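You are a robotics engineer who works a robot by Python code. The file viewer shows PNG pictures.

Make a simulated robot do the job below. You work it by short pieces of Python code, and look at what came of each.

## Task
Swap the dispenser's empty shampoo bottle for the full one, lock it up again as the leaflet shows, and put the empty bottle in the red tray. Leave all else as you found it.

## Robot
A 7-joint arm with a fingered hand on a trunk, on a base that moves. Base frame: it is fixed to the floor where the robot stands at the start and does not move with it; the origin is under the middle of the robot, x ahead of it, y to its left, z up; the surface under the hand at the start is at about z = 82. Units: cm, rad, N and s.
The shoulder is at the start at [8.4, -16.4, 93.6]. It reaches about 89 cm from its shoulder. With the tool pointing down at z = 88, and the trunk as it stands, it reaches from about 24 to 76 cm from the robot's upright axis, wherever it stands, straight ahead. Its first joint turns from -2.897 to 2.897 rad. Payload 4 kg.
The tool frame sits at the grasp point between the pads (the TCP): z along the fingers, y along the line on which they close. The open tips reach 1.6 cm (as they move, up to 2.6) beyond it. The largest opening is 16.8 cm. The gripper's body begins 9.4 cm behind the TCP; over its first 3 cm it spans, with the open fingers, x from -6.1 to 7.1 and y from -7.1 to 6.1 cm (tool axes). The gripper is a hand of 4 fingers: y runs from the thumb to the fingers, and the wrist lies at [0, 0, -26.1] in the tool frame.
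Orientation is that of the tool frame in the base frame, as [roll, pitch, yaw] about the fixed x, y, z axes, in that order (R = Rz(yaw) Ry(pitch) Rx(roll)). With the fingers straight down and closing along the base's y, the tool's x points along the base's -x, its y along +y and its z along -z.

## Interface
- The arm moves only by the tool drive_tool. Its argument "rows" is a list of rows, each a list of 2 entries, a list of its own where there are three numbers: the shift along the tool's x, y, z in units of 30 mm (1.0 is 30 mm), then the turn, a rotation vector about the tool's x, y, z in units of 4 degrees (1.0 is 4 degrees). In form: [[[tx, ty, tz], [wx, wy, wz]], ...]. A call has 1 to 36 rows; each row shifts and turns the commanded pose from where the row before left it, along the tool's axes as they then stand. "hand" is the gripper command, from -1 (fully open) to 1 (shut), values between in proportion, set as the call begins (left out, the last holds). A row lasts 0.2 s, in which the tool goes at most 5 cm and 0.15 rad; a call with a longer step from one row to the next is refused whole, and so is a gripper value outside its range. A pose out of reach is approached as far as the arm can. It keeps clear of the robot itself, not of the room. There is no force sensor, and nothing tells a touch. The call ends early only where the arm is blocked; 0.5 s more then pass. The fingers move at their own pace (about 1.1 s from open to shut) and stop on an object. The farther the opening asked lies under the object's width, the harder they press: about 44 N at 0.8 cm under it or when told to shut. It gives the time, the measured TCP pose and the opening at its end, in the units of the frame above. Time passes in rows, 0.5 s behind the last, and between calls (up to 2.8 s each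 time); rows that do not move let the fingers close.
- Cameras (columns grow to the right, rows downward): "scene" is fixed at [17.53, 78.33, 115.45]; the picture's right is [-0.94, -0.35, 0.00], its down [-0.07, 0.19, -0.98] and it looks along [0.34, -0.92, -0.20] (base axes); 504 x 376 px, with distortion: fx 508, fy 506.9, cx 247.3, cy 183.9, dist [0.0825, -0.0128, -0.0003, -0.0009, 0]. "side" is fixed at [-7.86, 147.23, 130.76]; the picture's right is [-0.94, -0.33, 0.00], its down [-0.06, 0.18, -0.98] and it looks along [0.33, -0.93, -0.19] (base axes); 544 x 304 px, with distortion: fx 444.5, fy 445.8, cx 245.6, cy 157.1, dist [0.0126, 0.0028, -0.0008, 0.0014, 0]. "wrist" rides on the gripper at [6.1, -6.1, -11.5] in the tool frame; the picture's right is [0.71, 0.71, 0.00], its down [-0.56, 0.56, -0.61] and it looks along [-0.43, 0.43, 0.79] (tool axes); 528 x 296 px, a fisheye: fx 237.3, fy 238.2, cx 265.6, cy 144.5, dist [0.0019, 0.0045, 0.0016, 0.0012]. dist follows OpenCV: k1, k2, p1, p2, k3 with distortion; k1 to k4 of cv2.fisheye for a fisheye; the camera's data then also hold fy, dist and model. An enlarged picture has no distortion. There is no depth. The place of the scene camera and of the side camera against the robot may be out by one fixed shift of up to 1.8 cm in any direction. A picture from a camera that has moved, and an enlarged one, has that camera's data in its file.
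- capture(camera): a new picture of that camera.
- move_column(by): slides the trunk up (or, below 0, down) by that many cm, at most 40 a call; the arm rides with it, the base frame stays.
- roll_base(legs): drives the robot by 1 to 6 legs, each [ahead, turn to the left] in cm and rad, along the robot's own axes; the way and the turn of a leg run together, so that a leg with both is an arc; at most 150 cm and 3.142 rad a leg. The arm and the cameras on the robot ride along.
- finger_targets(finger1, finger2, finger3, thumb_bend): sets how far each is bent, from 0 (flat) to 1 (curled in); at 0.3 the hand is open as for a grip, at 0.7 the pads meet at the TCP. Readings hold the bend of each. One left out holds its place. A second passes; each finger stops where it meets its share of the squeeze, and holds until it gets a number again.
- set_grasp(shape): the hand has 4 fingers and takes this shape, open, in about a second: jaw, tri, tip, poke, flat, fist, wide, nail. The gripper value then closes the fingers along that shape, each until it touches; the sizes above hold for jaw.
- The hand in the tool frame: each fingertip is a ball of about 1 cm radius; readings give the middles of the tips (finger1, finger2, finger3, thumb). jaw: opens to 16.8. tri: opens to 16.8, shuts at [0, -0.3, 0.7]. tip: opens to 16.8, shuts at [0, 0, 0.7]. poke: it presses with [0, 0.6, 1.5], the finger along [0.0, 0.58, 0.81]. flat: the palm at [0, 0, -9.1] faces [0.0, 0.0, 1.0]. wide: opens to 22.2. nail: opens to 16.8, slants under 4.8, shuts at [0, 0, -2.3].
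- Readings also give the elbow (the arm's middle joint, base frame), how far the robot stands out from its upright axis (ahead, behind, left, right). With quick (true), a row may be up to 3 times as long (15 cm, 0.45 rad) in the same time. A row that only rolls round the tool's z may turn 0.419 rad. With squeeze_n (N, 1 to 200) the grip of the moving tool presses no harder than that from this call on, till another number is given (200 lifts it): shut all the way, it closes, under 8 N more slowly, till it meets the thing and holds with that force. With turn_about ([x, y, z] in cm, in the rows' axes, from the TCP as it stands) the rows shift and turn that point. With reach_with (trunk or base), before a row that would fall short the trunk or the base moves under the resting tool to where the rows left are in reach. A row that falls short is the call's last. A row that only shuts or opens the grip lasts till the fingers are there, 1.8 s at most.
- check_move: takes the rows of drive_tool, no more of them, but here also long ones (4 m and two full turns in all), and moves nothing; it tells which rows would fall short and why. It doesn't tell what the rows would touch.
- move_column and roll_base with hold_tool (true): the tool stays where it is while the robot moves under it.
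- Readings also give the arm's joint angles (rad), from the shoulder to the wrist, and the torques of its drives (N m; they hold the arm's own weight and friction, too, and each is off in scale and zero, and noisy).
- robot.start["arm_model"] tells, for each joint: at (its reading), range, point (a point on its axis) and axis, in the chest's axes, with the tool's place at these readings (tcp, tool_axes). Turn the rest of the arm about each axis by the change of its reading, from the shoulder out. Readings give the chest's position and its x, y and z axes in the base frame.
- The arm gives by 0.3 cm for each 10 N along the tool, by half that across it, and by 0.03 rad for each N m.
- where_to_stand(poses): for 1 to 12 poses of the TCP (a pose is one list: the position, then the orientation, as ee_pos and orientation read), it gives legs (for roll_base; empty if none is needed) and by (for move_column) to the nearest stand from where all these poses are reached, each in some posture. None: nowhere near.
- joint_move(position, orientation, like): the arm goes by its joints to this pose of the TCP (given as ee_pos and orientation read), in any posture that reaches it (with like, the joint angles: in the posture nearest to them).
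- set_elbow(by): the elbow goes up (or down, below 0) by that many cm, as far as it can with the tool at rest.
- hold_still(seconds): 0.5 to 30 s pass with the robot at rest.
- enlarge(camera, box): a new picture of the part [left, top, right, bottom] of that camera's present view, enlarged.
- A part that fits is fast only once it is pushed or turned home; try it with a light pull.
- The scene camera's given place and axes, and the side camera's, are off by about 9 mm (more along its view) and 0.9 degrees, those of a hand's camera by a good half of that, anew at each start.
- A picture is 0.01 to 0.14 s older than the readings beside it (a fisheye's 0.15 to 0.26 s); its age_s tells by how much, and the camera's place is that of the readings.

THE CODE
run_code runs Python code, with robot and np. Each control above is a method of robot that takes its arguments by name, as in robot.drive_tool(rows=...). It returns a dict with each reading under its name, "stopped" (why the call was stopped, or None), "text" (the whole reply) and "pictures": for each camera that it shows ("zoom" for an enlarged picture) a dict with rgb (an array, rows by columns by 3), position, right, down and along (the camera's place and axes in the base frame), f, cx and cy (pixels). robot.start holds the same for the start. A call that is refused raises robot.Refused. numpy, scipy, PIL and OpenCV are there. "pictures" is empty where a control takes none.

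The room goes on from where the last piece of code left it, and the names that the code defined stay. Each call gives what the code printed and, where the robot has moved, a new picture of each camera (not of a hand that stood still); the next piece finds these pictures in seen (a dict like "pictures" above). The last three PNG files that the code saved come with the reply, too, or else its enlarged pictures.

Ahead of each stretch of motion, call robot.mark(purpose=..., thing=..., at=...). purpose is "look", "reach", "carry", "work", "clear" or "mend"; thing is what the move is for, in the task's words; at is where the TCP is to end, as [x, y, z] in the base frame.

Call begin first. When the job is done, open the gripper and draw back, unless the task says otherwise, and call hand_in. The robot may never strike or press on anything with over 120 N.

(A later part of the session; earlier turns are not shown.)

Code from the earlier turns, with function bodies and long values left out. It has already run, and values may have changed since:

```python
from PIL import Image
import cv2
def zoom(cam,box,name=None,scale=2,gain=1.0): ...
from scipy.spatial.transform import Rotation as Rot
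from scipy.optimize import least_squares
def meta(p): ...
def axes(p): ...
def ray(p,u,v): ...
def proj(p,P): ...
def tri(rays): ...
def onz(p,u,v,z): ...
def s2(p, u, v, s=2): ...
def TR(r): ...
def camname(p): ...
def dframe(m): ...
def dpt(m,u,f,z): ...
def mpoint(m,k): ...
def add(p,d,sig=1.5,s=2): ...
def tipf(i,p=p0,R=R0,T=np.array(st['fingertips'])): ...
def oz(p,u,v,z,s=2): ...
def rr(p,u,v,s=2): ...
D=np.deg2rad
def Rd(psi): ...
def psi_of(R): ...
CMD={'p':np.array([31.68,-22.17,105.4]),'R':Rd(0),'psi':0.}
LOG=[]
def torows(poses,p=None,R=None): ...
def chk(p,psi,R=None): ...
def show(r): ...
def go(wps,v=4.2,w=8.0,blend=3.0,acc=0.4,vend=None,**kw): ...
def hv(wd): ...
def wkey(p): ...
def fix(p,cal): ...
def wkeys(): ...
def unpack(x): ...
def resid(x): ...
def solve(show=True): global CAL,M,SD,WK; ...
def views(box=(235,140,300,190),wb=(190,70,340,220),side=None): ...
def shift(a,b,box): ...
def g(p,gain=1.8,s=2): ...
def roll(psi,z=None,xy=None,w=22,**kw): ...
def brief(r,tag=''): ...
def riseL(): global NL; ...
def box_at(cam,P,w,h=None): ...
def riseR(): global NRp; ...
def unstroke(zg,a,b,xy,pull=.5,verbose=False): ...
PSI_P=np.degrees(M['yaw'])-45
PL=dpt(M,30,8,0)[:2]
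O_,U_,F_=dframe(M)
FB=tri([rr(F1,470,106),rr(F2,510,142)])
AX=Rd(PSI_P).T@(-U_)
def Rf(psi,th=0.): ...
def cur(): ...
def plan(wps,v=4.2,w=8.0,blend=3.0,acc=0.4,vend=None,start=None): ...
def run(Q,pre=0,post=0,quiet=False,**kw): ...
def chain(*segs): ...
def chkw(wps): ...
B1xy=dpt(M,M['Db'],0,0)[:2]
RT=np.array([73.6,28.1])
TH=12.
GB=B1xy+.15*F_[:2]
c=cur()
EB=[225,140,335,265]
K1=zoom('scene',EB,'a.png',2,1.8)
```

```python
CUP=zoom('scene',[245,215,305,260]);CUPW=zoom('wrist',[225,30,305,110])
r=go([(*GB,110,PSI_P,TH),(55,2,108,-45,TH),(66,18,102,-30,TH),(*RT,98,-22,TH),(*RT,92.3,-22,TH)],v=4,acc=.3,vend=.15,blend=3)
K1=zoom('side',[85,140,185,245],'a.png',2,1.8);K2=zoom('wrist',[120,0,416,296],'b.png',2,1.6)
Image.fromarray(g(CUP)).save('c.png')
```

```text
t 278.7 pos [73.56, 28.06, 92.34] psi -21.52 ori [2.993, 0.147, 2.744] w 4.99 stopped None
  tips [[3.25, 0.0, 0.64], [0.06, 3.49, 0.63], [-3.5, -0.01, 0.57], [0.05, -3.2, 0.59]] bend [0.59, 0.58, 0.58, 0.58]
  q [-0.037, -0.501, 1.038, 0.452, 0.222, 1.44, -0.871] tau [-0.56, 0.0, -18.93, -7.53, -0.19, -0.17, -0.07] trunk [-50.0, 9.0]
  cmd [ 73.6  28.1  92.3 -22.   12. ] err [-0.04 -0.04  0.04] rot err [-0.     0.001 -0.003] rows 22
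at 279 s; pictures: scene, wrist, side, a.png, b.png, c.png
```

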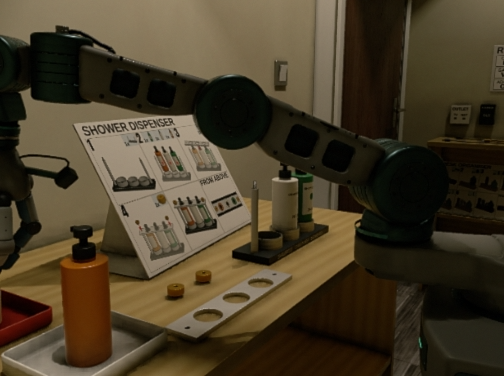

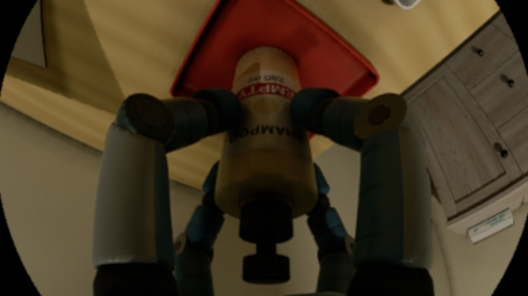

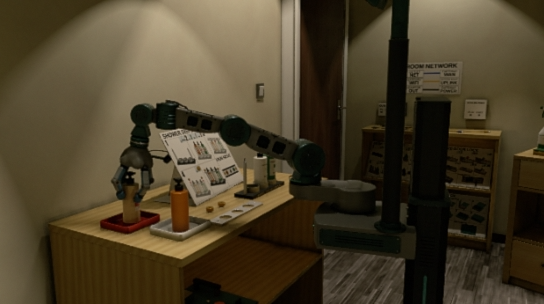

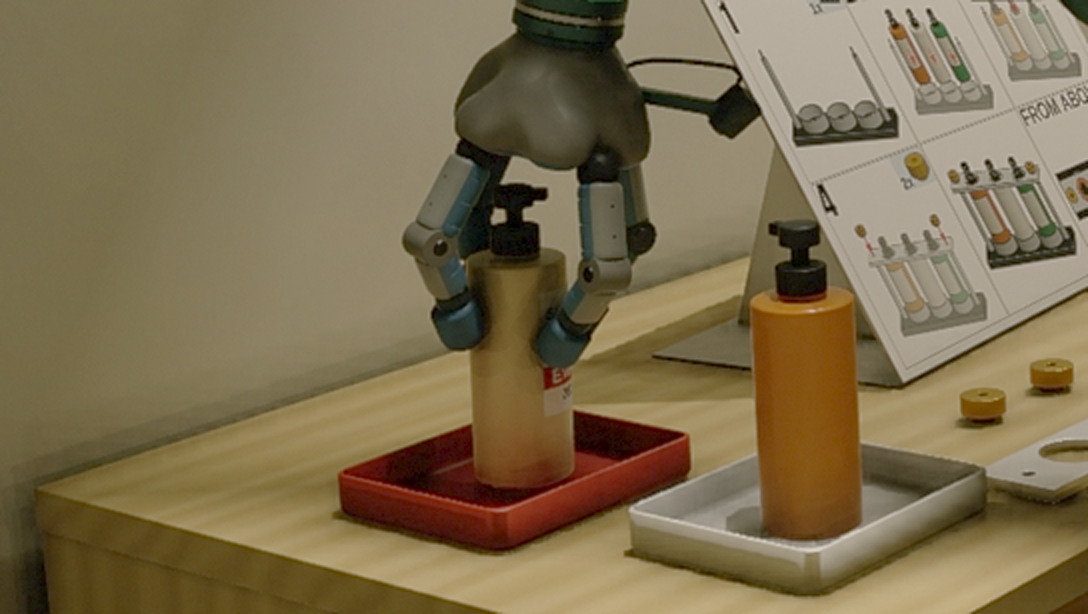

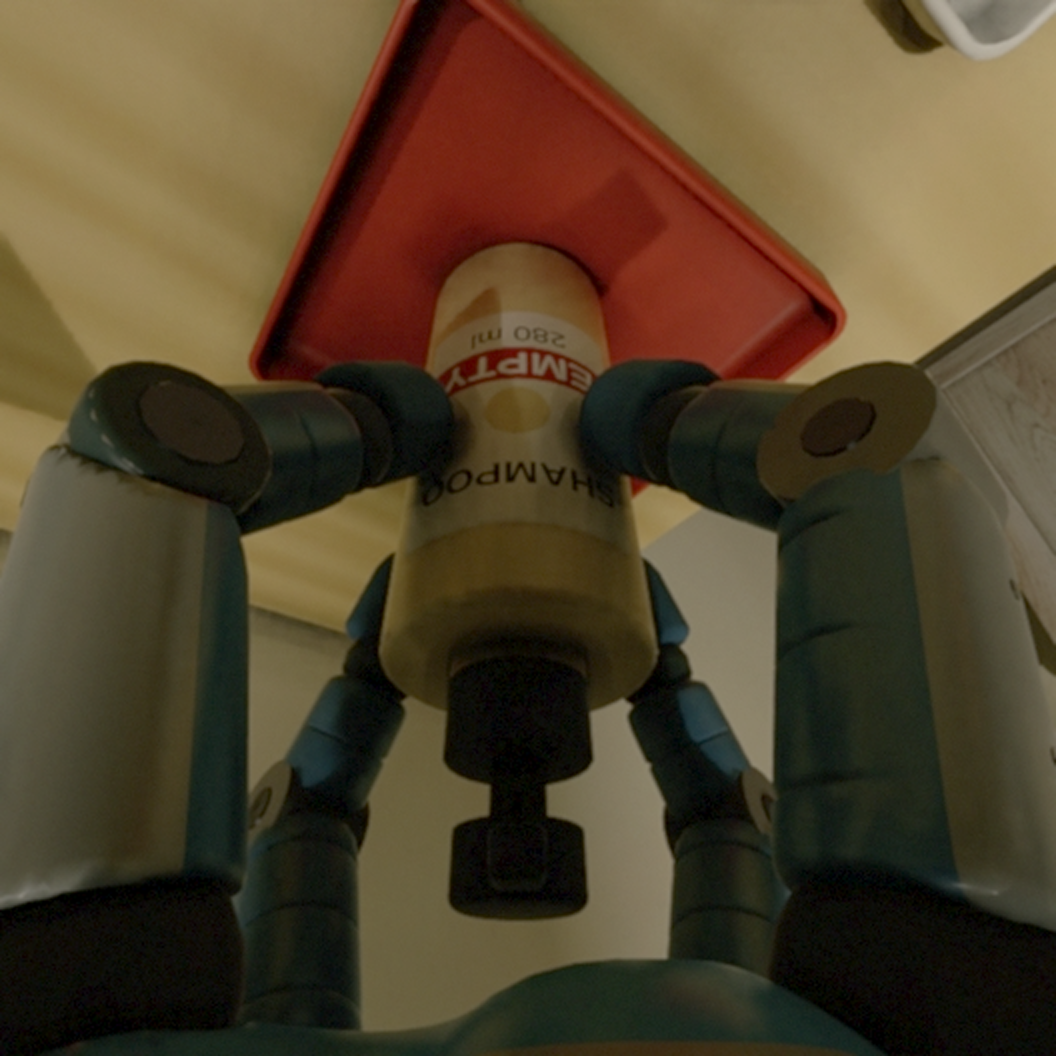

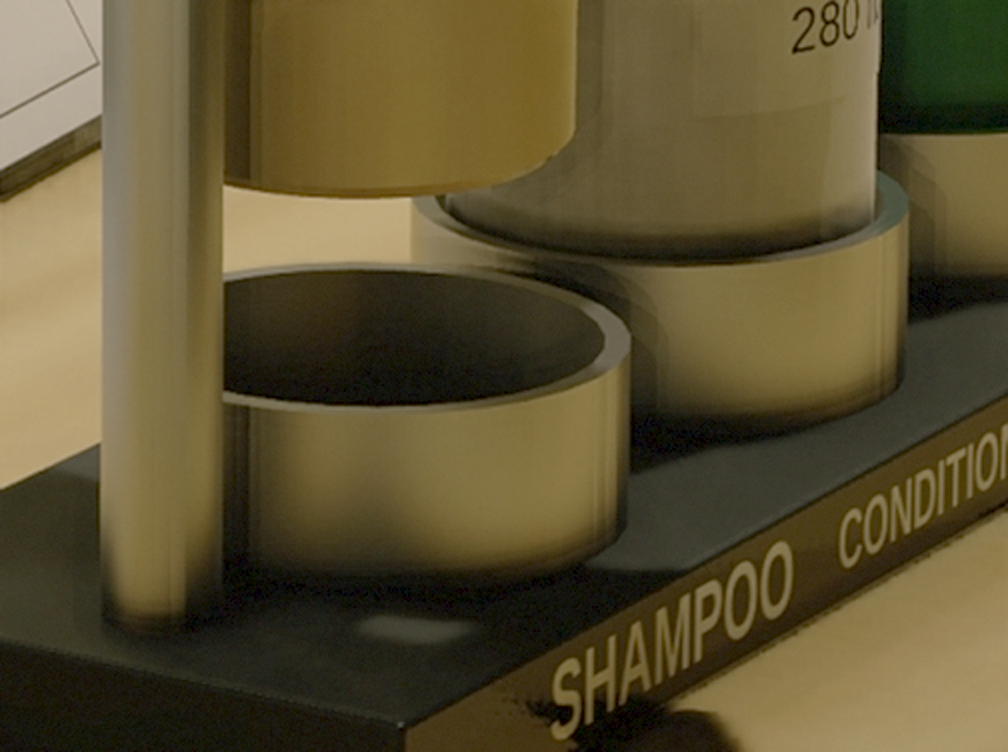

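```python
r=go([(*RT,91.58,-22,TH)],v=.3,acc=.6,post=1)
robot.mark(purpose='clear',thing='empty shampoo bottle',at=[72.0,27.4,102.5])
r=run([cur()],hand=hv(11))
K1=zoom('side',[85,140,185,245],'a.png',2,1.8);K2=zoom('wrist',[120,0,416,296],'b.png',2,1.6)
```

```text
t 279.7 pos [73.62, 28.19, 91.61] psi -21.52 ori [2.991, 0.145, 2.744] w 4.99 stopped None
  tips [[3.25, 0.0, 0.64], [0.06, 3.49, 0.63], [-3.5, -0.01, 0.57], [0.05, -3.2, 0.59]] bend [0.59, 0.58, 0.58, 0.58]
  q [-0.016, -0.525, 1.052, 0.447, 0.209, 1.431, -0.853] tau [-0.01, -0.53, -17.23, -6.56, -0.22, -0.14, -0.06] trunk [-50.0, 9.0]
  cmd [ 73.6   28.1   91.58 -22.    12.  ] err [0.02 0.09 0.03] rot err [ 0.002  0.002 -0.002] rows 5
t 281.1 pos [73.64, 28.31, 91.56] psi -21.54 ori [2.993, 0.145, 2.744] w 10.87 stopped None
  tips [[6.43, 0.03, 0.67], [-0.04, 6.41, 0.67], [-6.34, -0.02, 0.61], [0.02, -6.46, 0.57]] bend [0.44, 0.44, 0.44, 0.44]
  q [-0.012, -0.529, 1.054, 0.447, 0.209, 1.431, -0.852] tau [-0.44, -0.14, -18.82, -7.09, -0.12, -0.23, -0.1] trunk [-50.0, 9.0]
  cmd [ 73.6   28.1   91.58 -22.    12.  ] err [ 0.04  0.21 -0.02] rot err [ 0.     0.003 -0.003] rows 1
at 281 s; pictures: scene, wrist, side, a.png, b.png
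```

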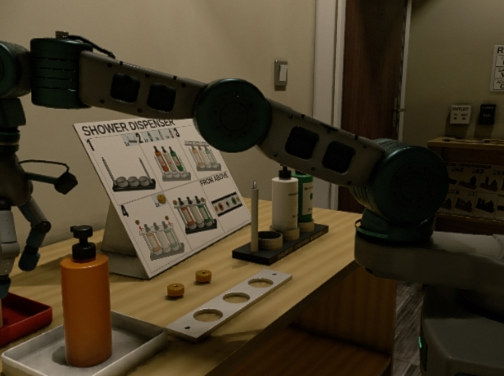

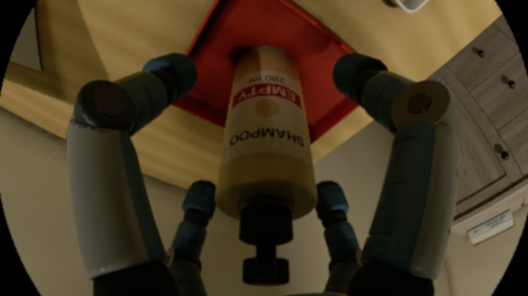

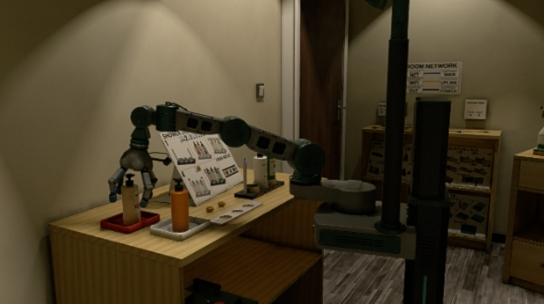

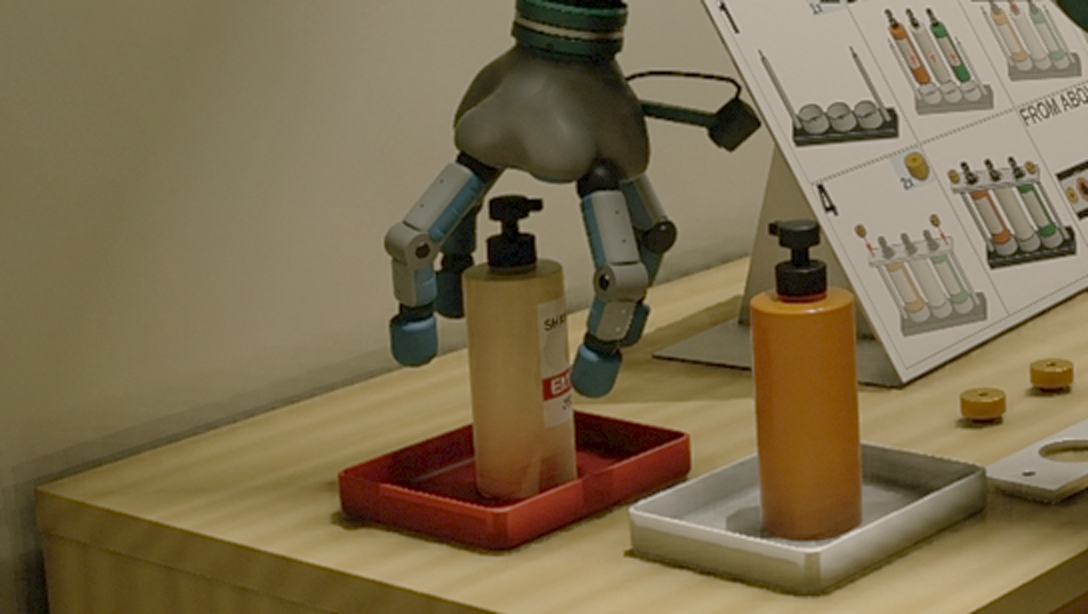

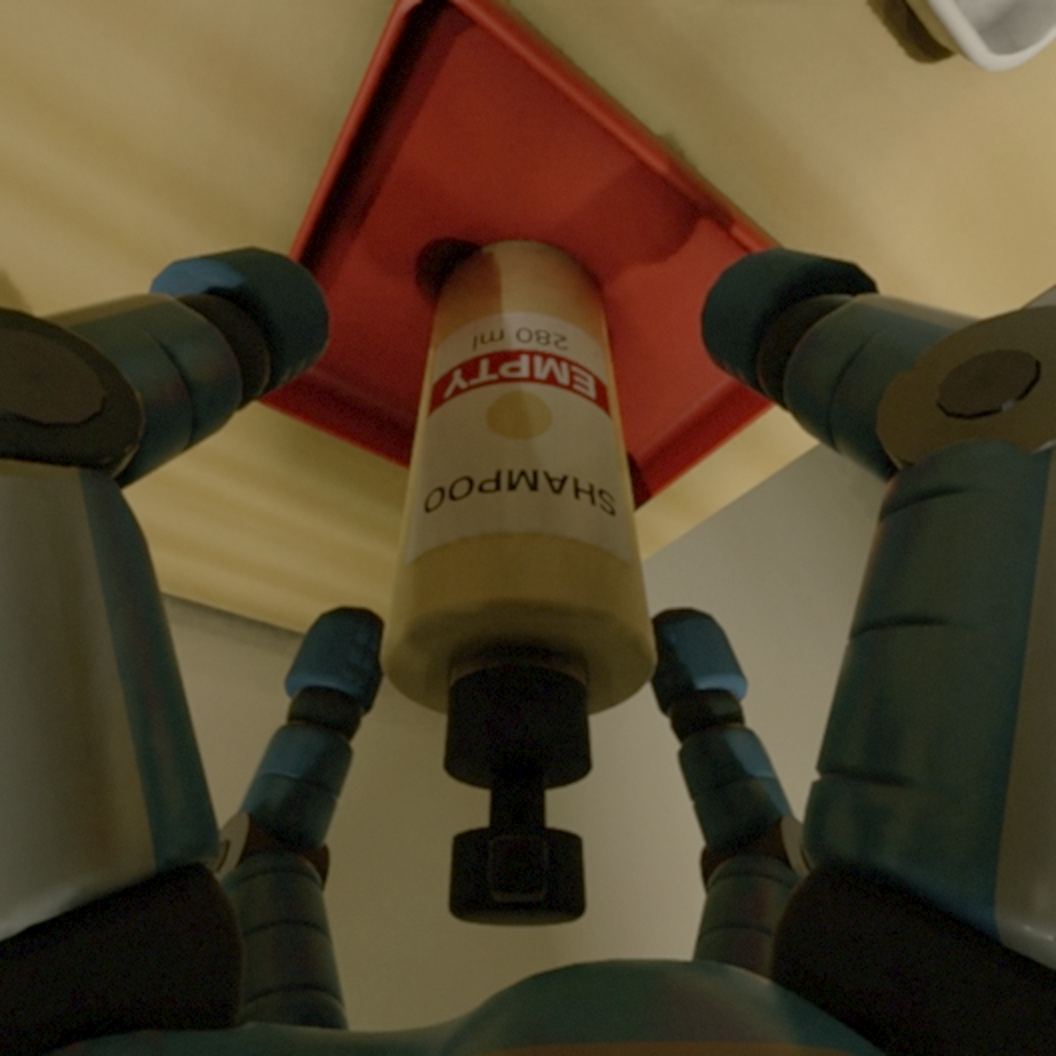

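```python
FBxy=FB[0][:2]
wp=[(*(RT-[2.0,.85]),101.6,-22,TH),(65,28,103,0,7),(*FBxy,102.8,32.4,0),(*FBxy,99.5,32.4,0)]
Q=plan(wp,v=3.6,acc=.3,vend=.25,blend=2.5)
print(robot.check_move(rows=torows([(q[:3],Rf(q[3],q[4])) for q in Q]))['text'].split('\n')[0])
robot.mark(purpose='reach',thing='full shampoo bottle',at=[*map(float,FBxy),91.8])
r=run(Q,post=1);rF=r
K1=zoom('scene',[20,150,160,376],'a.png',2,1.8);FW=zoom('wrist',[190,50,340,200],'b.png',2,1.8)
```

```text
every row is in reach
t 284.2 pos [55.65, 29.36, 99.38] psi 32.29 ori [-3.136, -0.001, -2.578] w 10.87 stopped None
  tips [[6.43, 0.03, 0.67], [-0.04, 6.41, 0.67], [-6.34, -0.02, 0.61], [0.02, -6.46, 0.57]] bend [0.44, 0.44, 0.44, 0.44]
  q [-0.106, -0.602, 0.435, 1.208, 0.066, 1.499, -1.492] tau [0.06, -0.14, -13.71, -6.83, -0.14, 0.03, -0.04] trunk [-50.0, 9.0]
  cmd [55.659 29.388 99.5   32.4    0.   ] err [-0.009 -0.028 -0.12 ] rot err [-0.005 -0.002 -0.002] rows 14
at 284 s; pictures: scene, wrist, side, a.png, b.png
```

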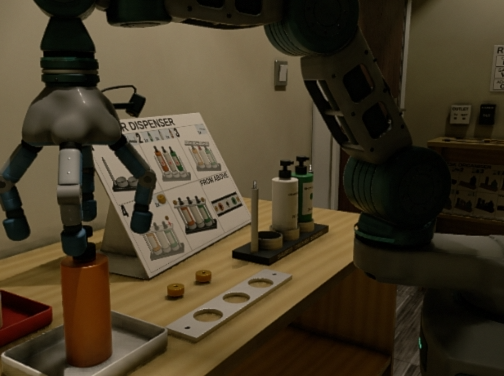

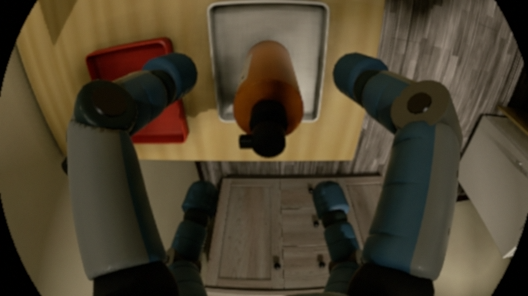

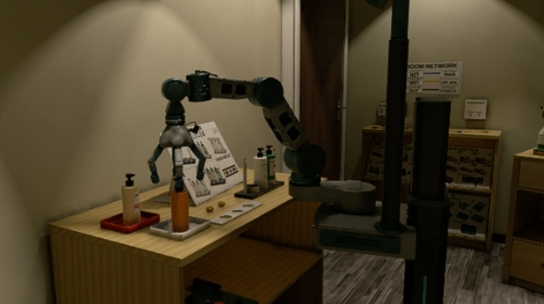

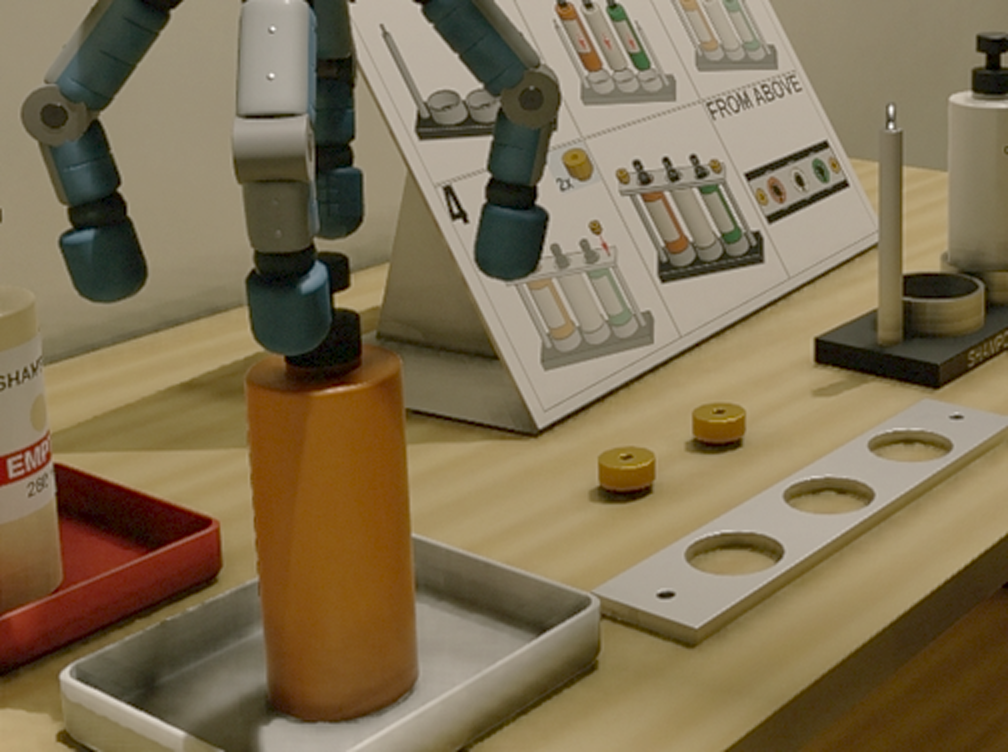

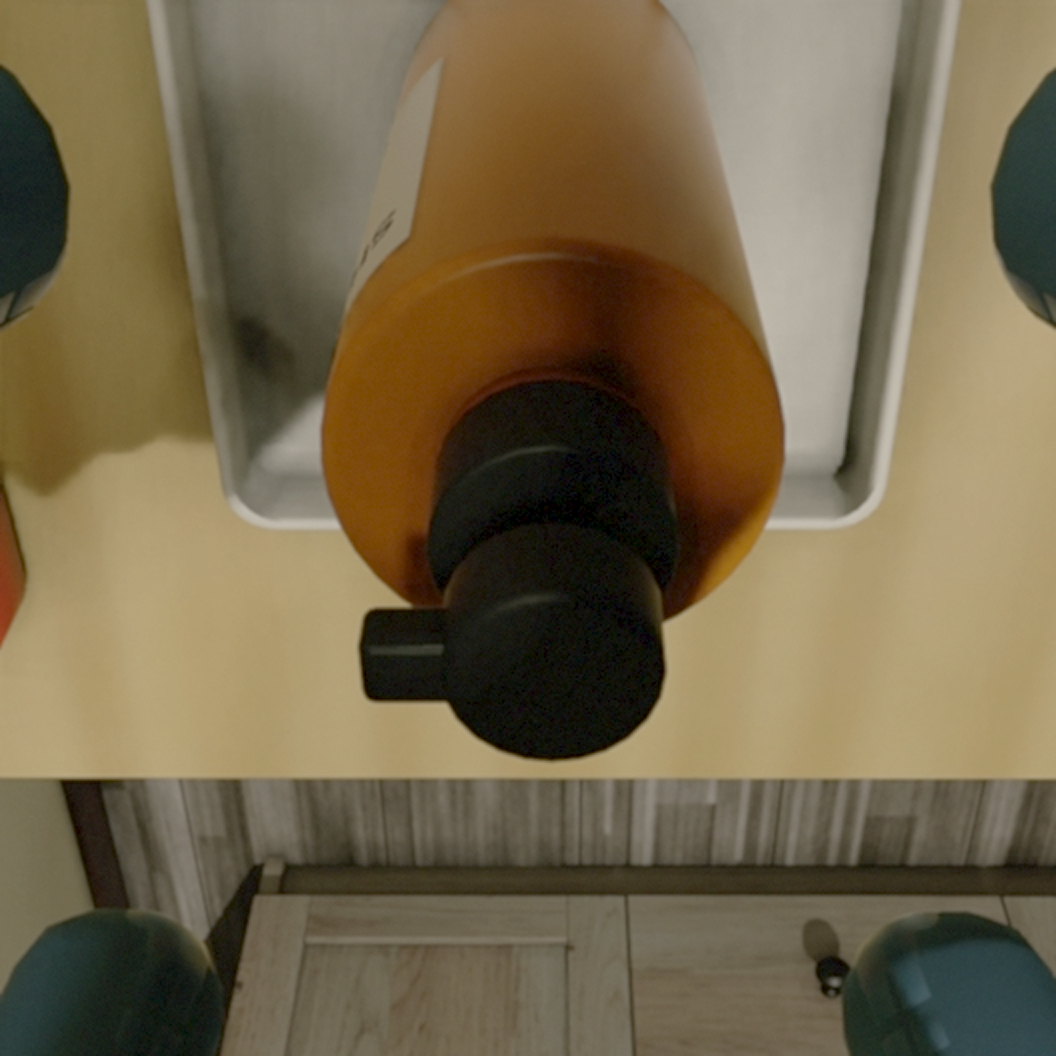

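```python
zt=98.70
c0=oz(FW,554,675,zt-.08);sp=oz(FW,366,675,zt-.15);print(c0,np.degrees(np.arctan2(*(sp-c0)[1::-1])),c0-rF['ee_pos'])
print('shoulder',oz(FW,322,440,zt-4.2),oz(FW,785,440,zt-4.2))
CMD['p']=np.array(rF['ee_pos'])*[1,1,0]+[0,0,CMD['p'][2]-.06]
FBxy=c0[:2]
r=go([(*FBxy,91.75,32.4,0)],v=2.2,acc=.4,vend=.3,hand=hv(7.6))
r=run([cur()],hand=1,squeeze_n=22,post=2);rFG=r
K1=zoom('scene',[20,150,160,376],'a.png',2,1.8);FG=zoom('wrist',[120,0,416,296],'b.png',2,1.6)
```

```text
[55.51  29.472 98.62 ] -10.507715790266538 [-0.14   0.112 -0.76 ]
shoulder [58.083 28.635 94.5  ] [52.805 29.785 94.5  ]
t 285.8 pos [55.6, 29.49, 91.76] psi 32.29 ori [-3.138, -0.001, -2.578] w 7.47 stopped None
  tips [[4.73, 0.03, 0.66], [0.05, 4.77, 0.76], [-4.79, -0.02, 0.66], [0.02, -4.76, 0.7]] bend [0.52, 0.52, 0.52, 0.52]
  q [-0.054, -0.665, 0.478, 1.407, 0.014, 1.257, -1.426] tau [-0.69, -0.36, -14.12, -6.6, -0.09, 0.03, -0.06] trunk [-50.0, 9.0]
  cmd [55.51  29.472 91.75  32.4    0.   ] err [0.09  0.018 0.01 ] rot err [-0.004 -0.001 -0.002] rows 6
t 287.4 pos [55.59, 29.48, 91.73] psi 32.29 ori [-3.138, -0.003, -2.578] w 4.9 stopped None
  tips [[3.35, -0.01, 0.7], [-0.05, 3.22, 0.61], [-3.3, -0.06, 0.62], [0.02, -3.4, 0.6]] bend [0.59, 0.59, 0.59, 0.58]
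  q [-0.054, -0.665, 0.478, 1.407, 0.012, 1.255, -1.426] tau [-0.63, -0.19, -14.41, -7.4, -0.07, -0.06, -0.12] trunk [-50.0, 9.0]
  cmd [55.51  29.472 91.75  32.4    0.   ] err [ 0.08   0.008 -0.02 ] rot err [-0.005  0.001 -0.002] rows 3
at 287 s; pictures: scene, wrist, side, a.png, b.png
```

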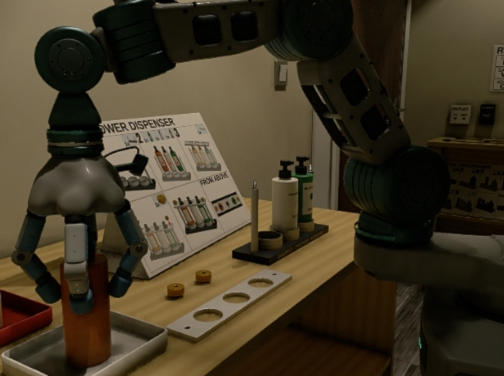

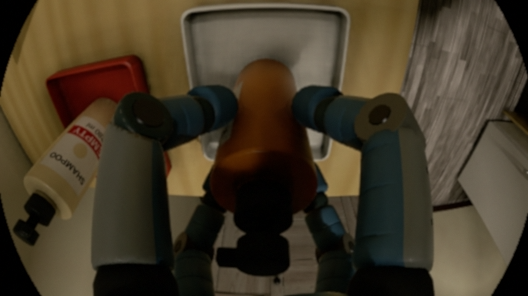

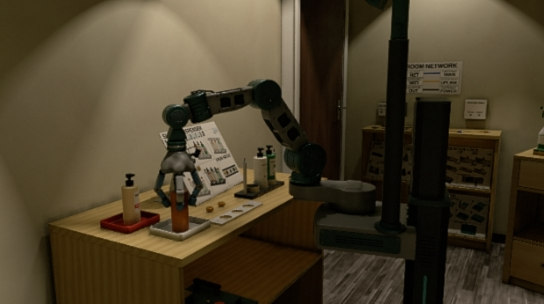

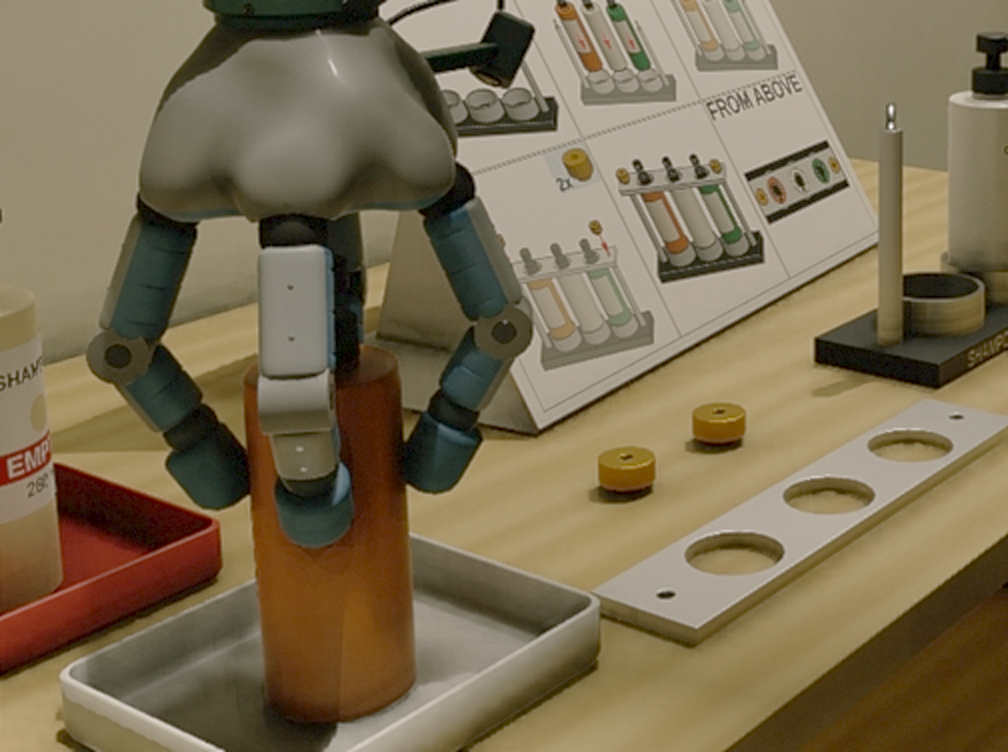

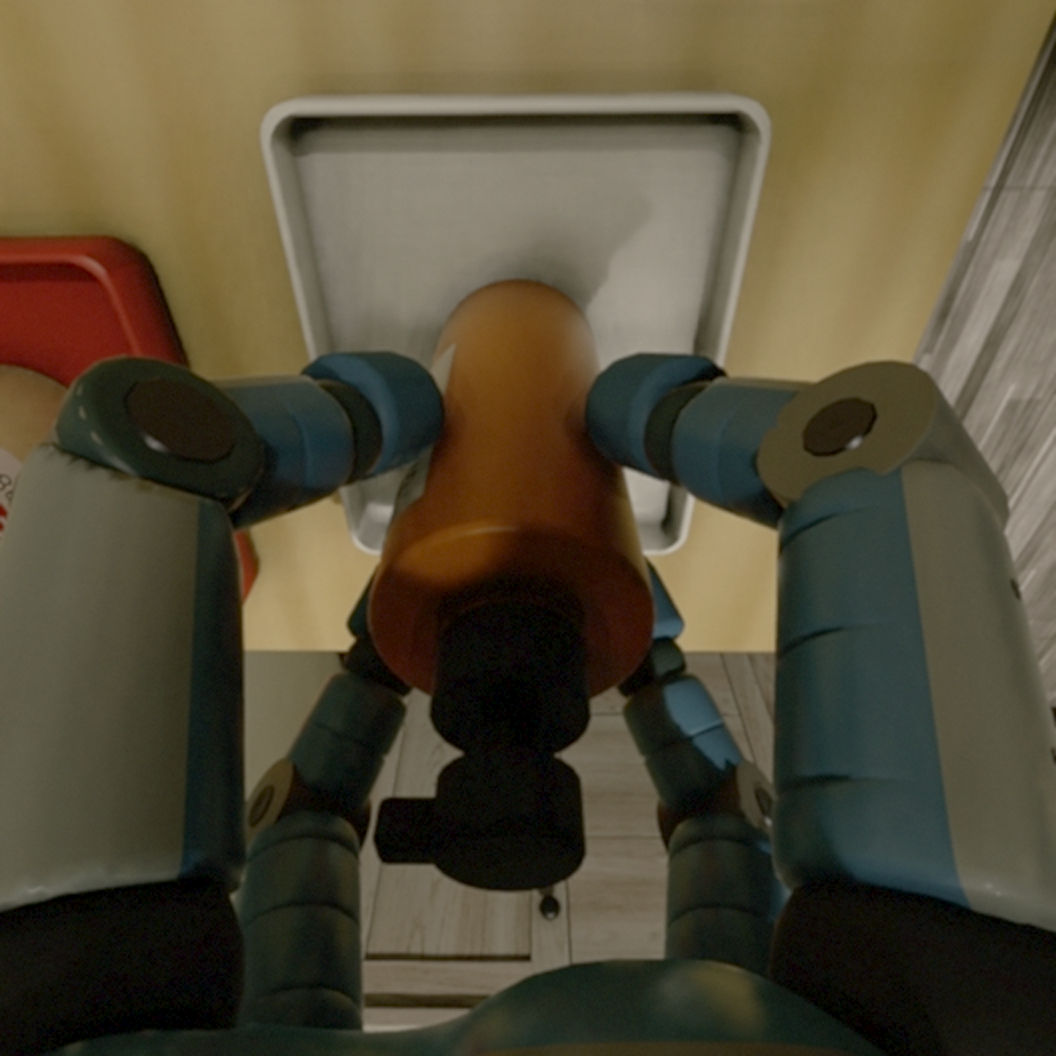

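```python
robot.mark(purpose='carry',thing='full shampoo bottle',at=[*map(float,B1xy),93.0])
Q=plan([(*FBxy,99,32.4,0),(51,-1,109.6,-70,0),(*B1xy,110.3,-135,0),(*B1xy,104,-147.6,0),(*B1xy,95.8,-147.6,0)],v=3.6,w=8.3,acc=.3,vend=.15,blend=3)
print(robot.check_move(rows=torows([(q[:3],Rf(q[3],q[4])) for q in Q]))['text'].split('\n')[0],len(Q))
r=run(Q,post=1);rH=r
I1=zoom('scene',[245,215,305,260],'a.png',2,1.8);I2=zoom('wrist',[215,20,315,120],'b.png',2,1.8);I3=zoom('scene',EB,'c.png',2,1.8)
```

```text
every row is in reach 30
t 294.1 pos [47.85, -16.05, 95.84] psi -147.23 ori [-3.14, 0.0, 0.572] w 4.93 stopped None
  tips [[3.35, -0.01, 0.7], [-0.05, 3.22, 0.61], [-3.23, -0.08, 0.6], [0.02, -3.4, 0.6]] bend [0.59, 0.59, 0.59, 0.58]
  q [0.302, 0.099, -0.136, 2.047, 0.0, 1.23, 0.599] tau [-0.49, -0.16, -6.98, -7.62, -0.16, 0.02, -0.05] trunk [-50.0, 9.0]
  cmd [  47.744  -16.008   95.8   -147.6      0.   ] err [ 0.106 -0.042  0.04 ] rot err [0.001 0.001 0.007] rows 31
at 294 s; pictures: scene, wrist, side, a.png, b.png, c.png
```

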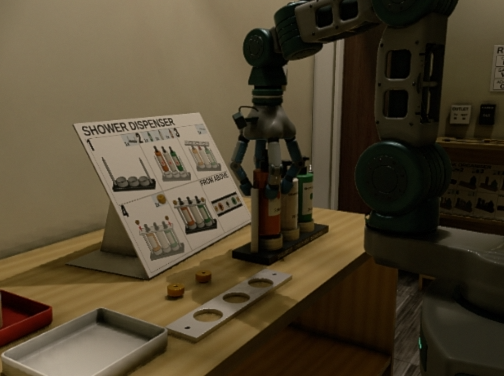

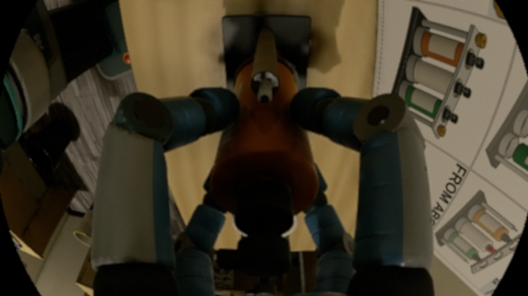

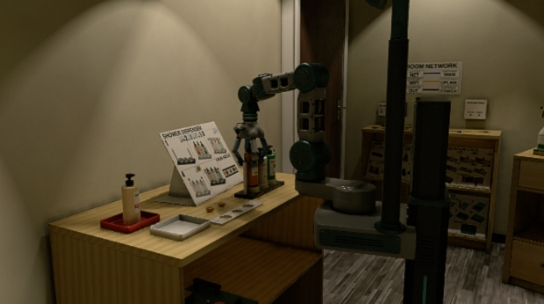

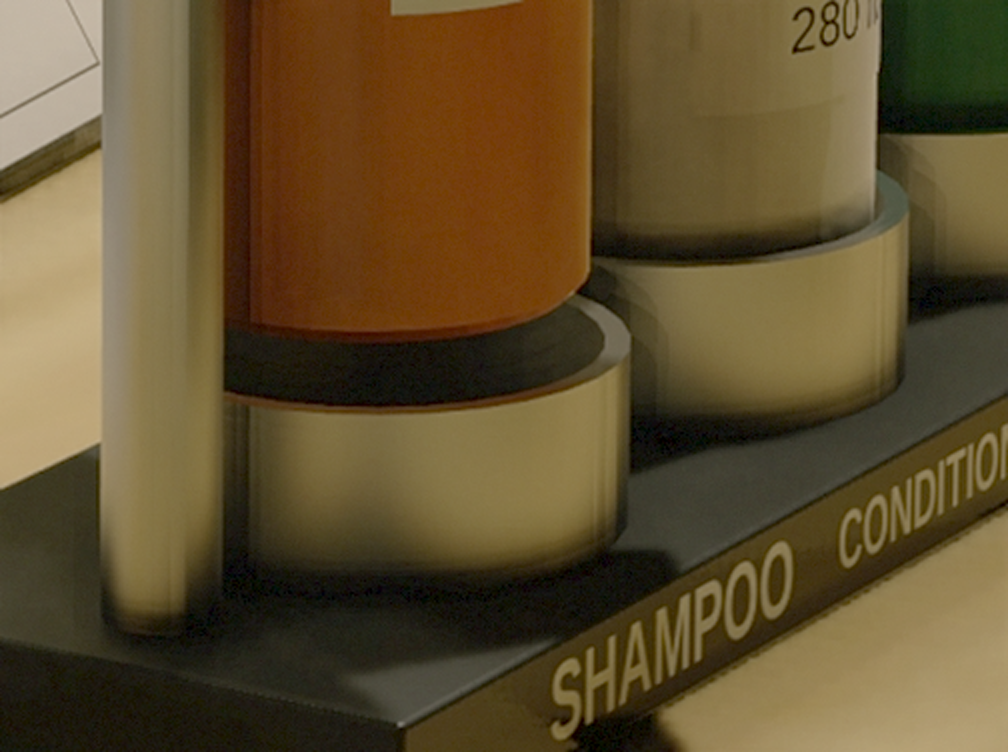

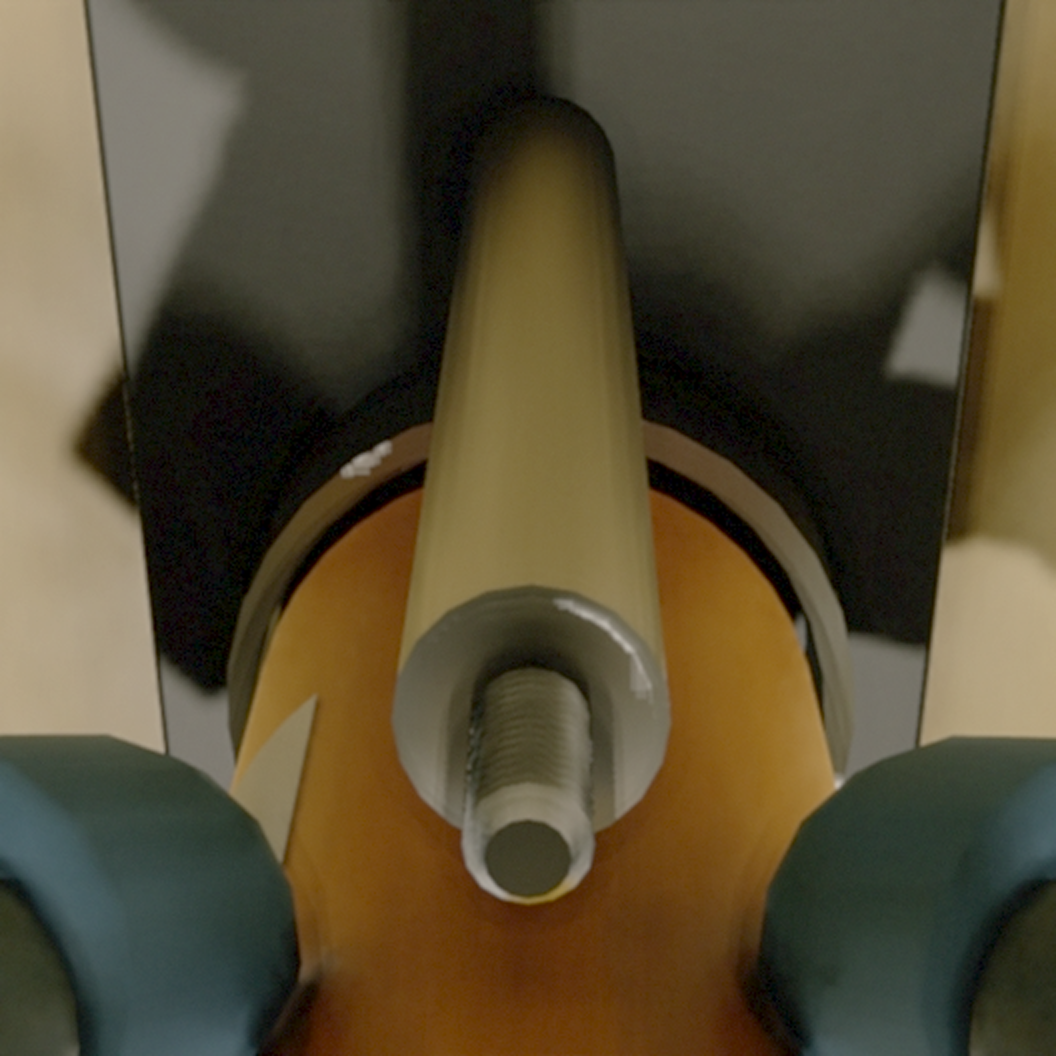

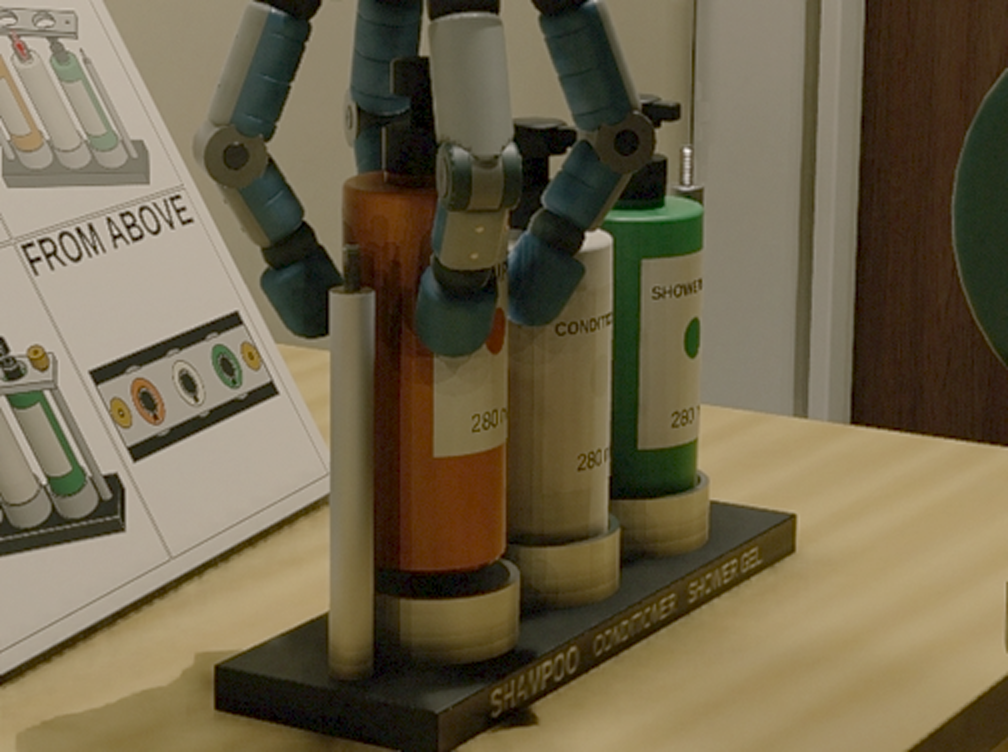

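```python
def circ(p,pts,z,rad=None):
    P=np.array([oz(p,u,v,z)[:2] for u,v in pts])
    f=(lambda x:np.linalg.norm(P-x[:2],axis=1)-(rad or x[2]))
    s=least_squares(f,np.r_[B1xy,2.6] if rad is None else B1xy.copy());return s.x,s.fun.std()
def uf(d): return np.round([d[:2]@U_[:2],d[:2]@F_[:2]],3)
def zat(p,u,v,xy):
    o,d=rr(p,u,v);t=((np.array(xy)-o[:2])@d[:2])/(d[:2]@d[:2]);return (o+t*d)[2]
los=np.array([17.3,78])-B1xy;los/=np.linalg.norm(los)
zc=zat(I1,390,407,B1xy+2.72*los);zb=zat(I1,385,343,B1xy+2.5*los);print(zc,zb)
cupP=[(427,461),(340,512),(298,570),(648,458),(720,497),(775,565),(800,612)]
botP=[(420,488),(350,530),(300,585),(652,488),(720,527),(770,583),(800,645)]
print(circ(I2,cupP,zc),circ(I2,botP,zb+.1))
a,_=circ(I2,cupP,zc,2.7);b,_=circ(I2,botP,zb+.1,2.58);print(uf(a-B1xy),uf(b-a))
im=g(I2)
for c,rad,z,col in((a,2.7,zc,(0,255,0)),(b,2.58,zb+.1,(0,128,255))):
    for q in proj(fix(I2,CAL),[(c[0]+rad*np.cos(t),c[1]+rad*np.sin(t),z) for t in np.linspace(0,6.28,60)])*2+.5: cv2.circle(im,tuple(map(int,q)),2,col,-1)
Image.fromarray(im[300:900]).save('a.png')
```

```text
85.65321362004701 86.36291972943599
(array([ 47.836, -15.882,   2.785]), np.float64(0.016702807910157068)) (array([ 47.83 , -15.802,   2.714]), np.float64(0.007425670498188762))
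[ 0.256 -0.071] [0.14  0.015]
at 294 s; pictures: a.png
```

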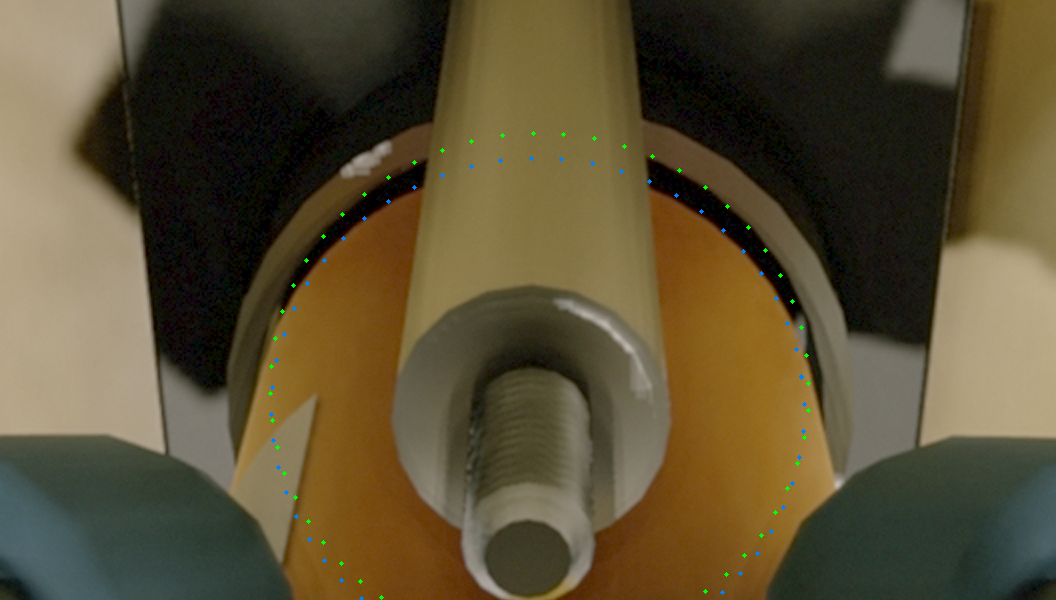

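```python
xy=CMD['p'][:2]-.09*U_[:2]
r=go([(*xy,95.4,-147.6,0),(*xy,94.55,-147.6,0)],v=.3,acc=.6,blend=.1)
I1=zoom('scene',[245,215,305,260],'a.png',2,1.8);I2=zoom('wrist',[215,20,315,120],'b.png',2,1.8)
```

```text
t 295.6 pos [47.88, -16.13, 94.57] psi -147.23 ori [-3.14, 0.0, 0.572] w 4.94 stopped None
  tips [[3.35, -0.01, 0.7], [-0.05, 3.22, 0.61], [-3.23, -0.08, 0.6], [0.02, -3.4, 0.6]] bend [0.59, 0.59, 0.59, 0.58]
  q [0.304, 0.101, -0.12, 2.079, 0.0, 1.185, 0.595] tau [-0.25, -0.18, -7.41, -7.55, -0.15, 0.09, -0.07] trunk [-50.0, 9.0]
  cmd [  47.725  -16.096   94.55  -147.6      0.   ] err [ 0.155 -0.034  0.02 ] rot err [0.001 0.001 0.007] rows 5
at 296 s; pictures: scene, wrist, side, a.png, b.png
```

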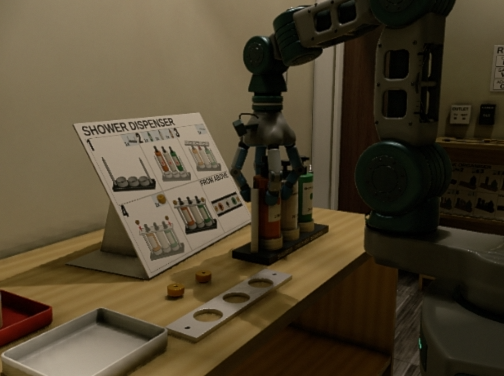

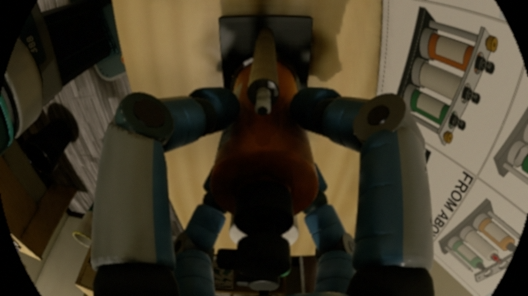

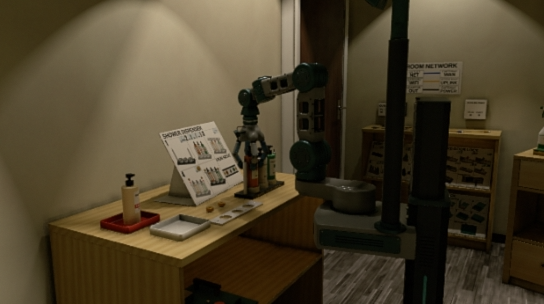

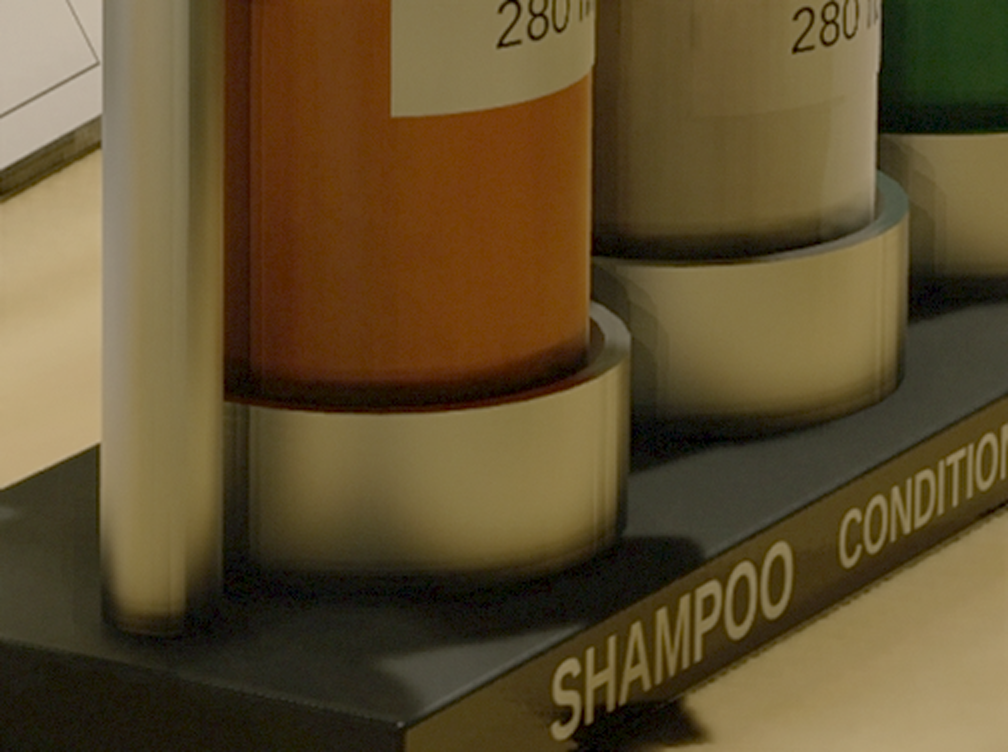

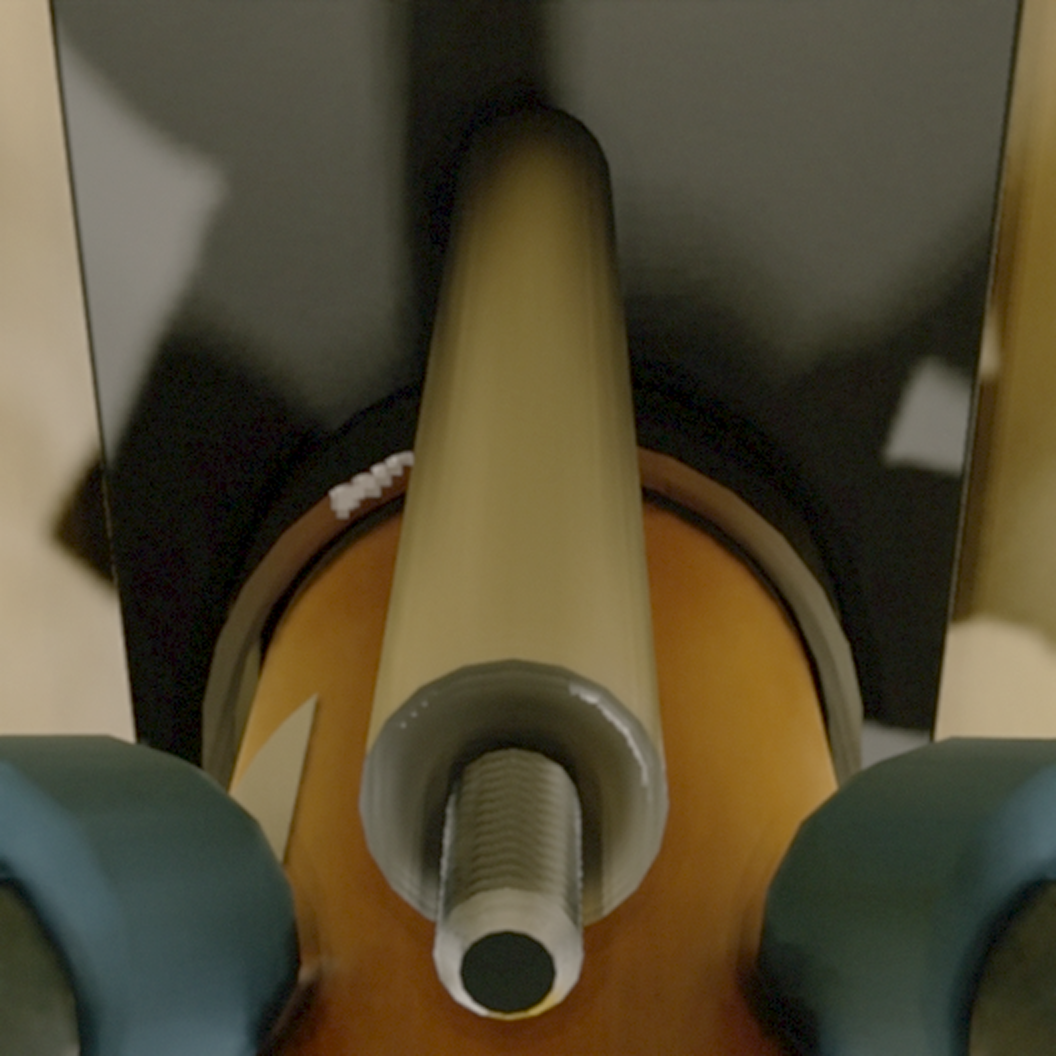

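```python
xy=CMD['p'][:2]+.03*F_[:2]
r=go([(*xy,92.75,-147.6,0)],v=.55,acc=.6,vend=.35,post=1)
robot.mark(purpose='clear',thing='full shampoo bottle',at=[*map(float,B1xy),103.5])
r=run([cur()],hand=hv(8.6))
I3=zoom('scene',EB,'a.png',2,1.8);I2=zoom('wrist',[120,0,416,296],'b.png',2,1.8)
```

```text
t 297.3 pos [47.75, -16.06, 92.93] psi -147.8 ori [-3.141, -0.003, 0.562] w 4.94 stopped None
  tips [[3.35, -0.01, 0.7], [-0.05, 3.22, 0.61], [-3.23, -0.08, 0.6], [0.02, -3.4, 0.6]] bend [0.59, 0.59, 0.59, 0.58]
  q [0.302, 0.105, -0.105, 2.122, -0.003, 1.124, 0.604] tau [-0.36, -0.12, -6.35, -6.78, -0.19, 0.11, -0.07] trunk [-50.0, 9.0]
  cmd [  47.696  -16.089   92.75  -147.6      0.   ] err [0.054 0.029 0.18 ] rot err [ 0.002 -0.002 -0.003] rows 6
t 298.4 pos [47.7, -15.92, 92.67] psi -147.8 ori [-3.141, -0.001, 0.562] w 8.64 stopped None
  tips [[5.32, 0.0, 0.67], [-0.02, 5.34, 0.6], [-5.2, 0.01, 0.61], [-0.03, -5.22, 0.67]] bend [0.49, 0.5, 0.5, 0.49]
  q [0.3, 0.105, -0.103, 2.126, -0.002, 1.121, 0.602] tau [-0.46, -0.06, -6.79, -6.6, -0.09, 0.08, -0.08] trunk [-50.0, 9.0]
  cmd [  47.696  -16.089   92.75  -147.6      0.   ] err [ 0.004  0.169 -0.08 ] rot err [ 0.001 -0.001 -0.003] rows 1
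at 298 s; pictures: scene, wrist, side, a.png, b.png
```

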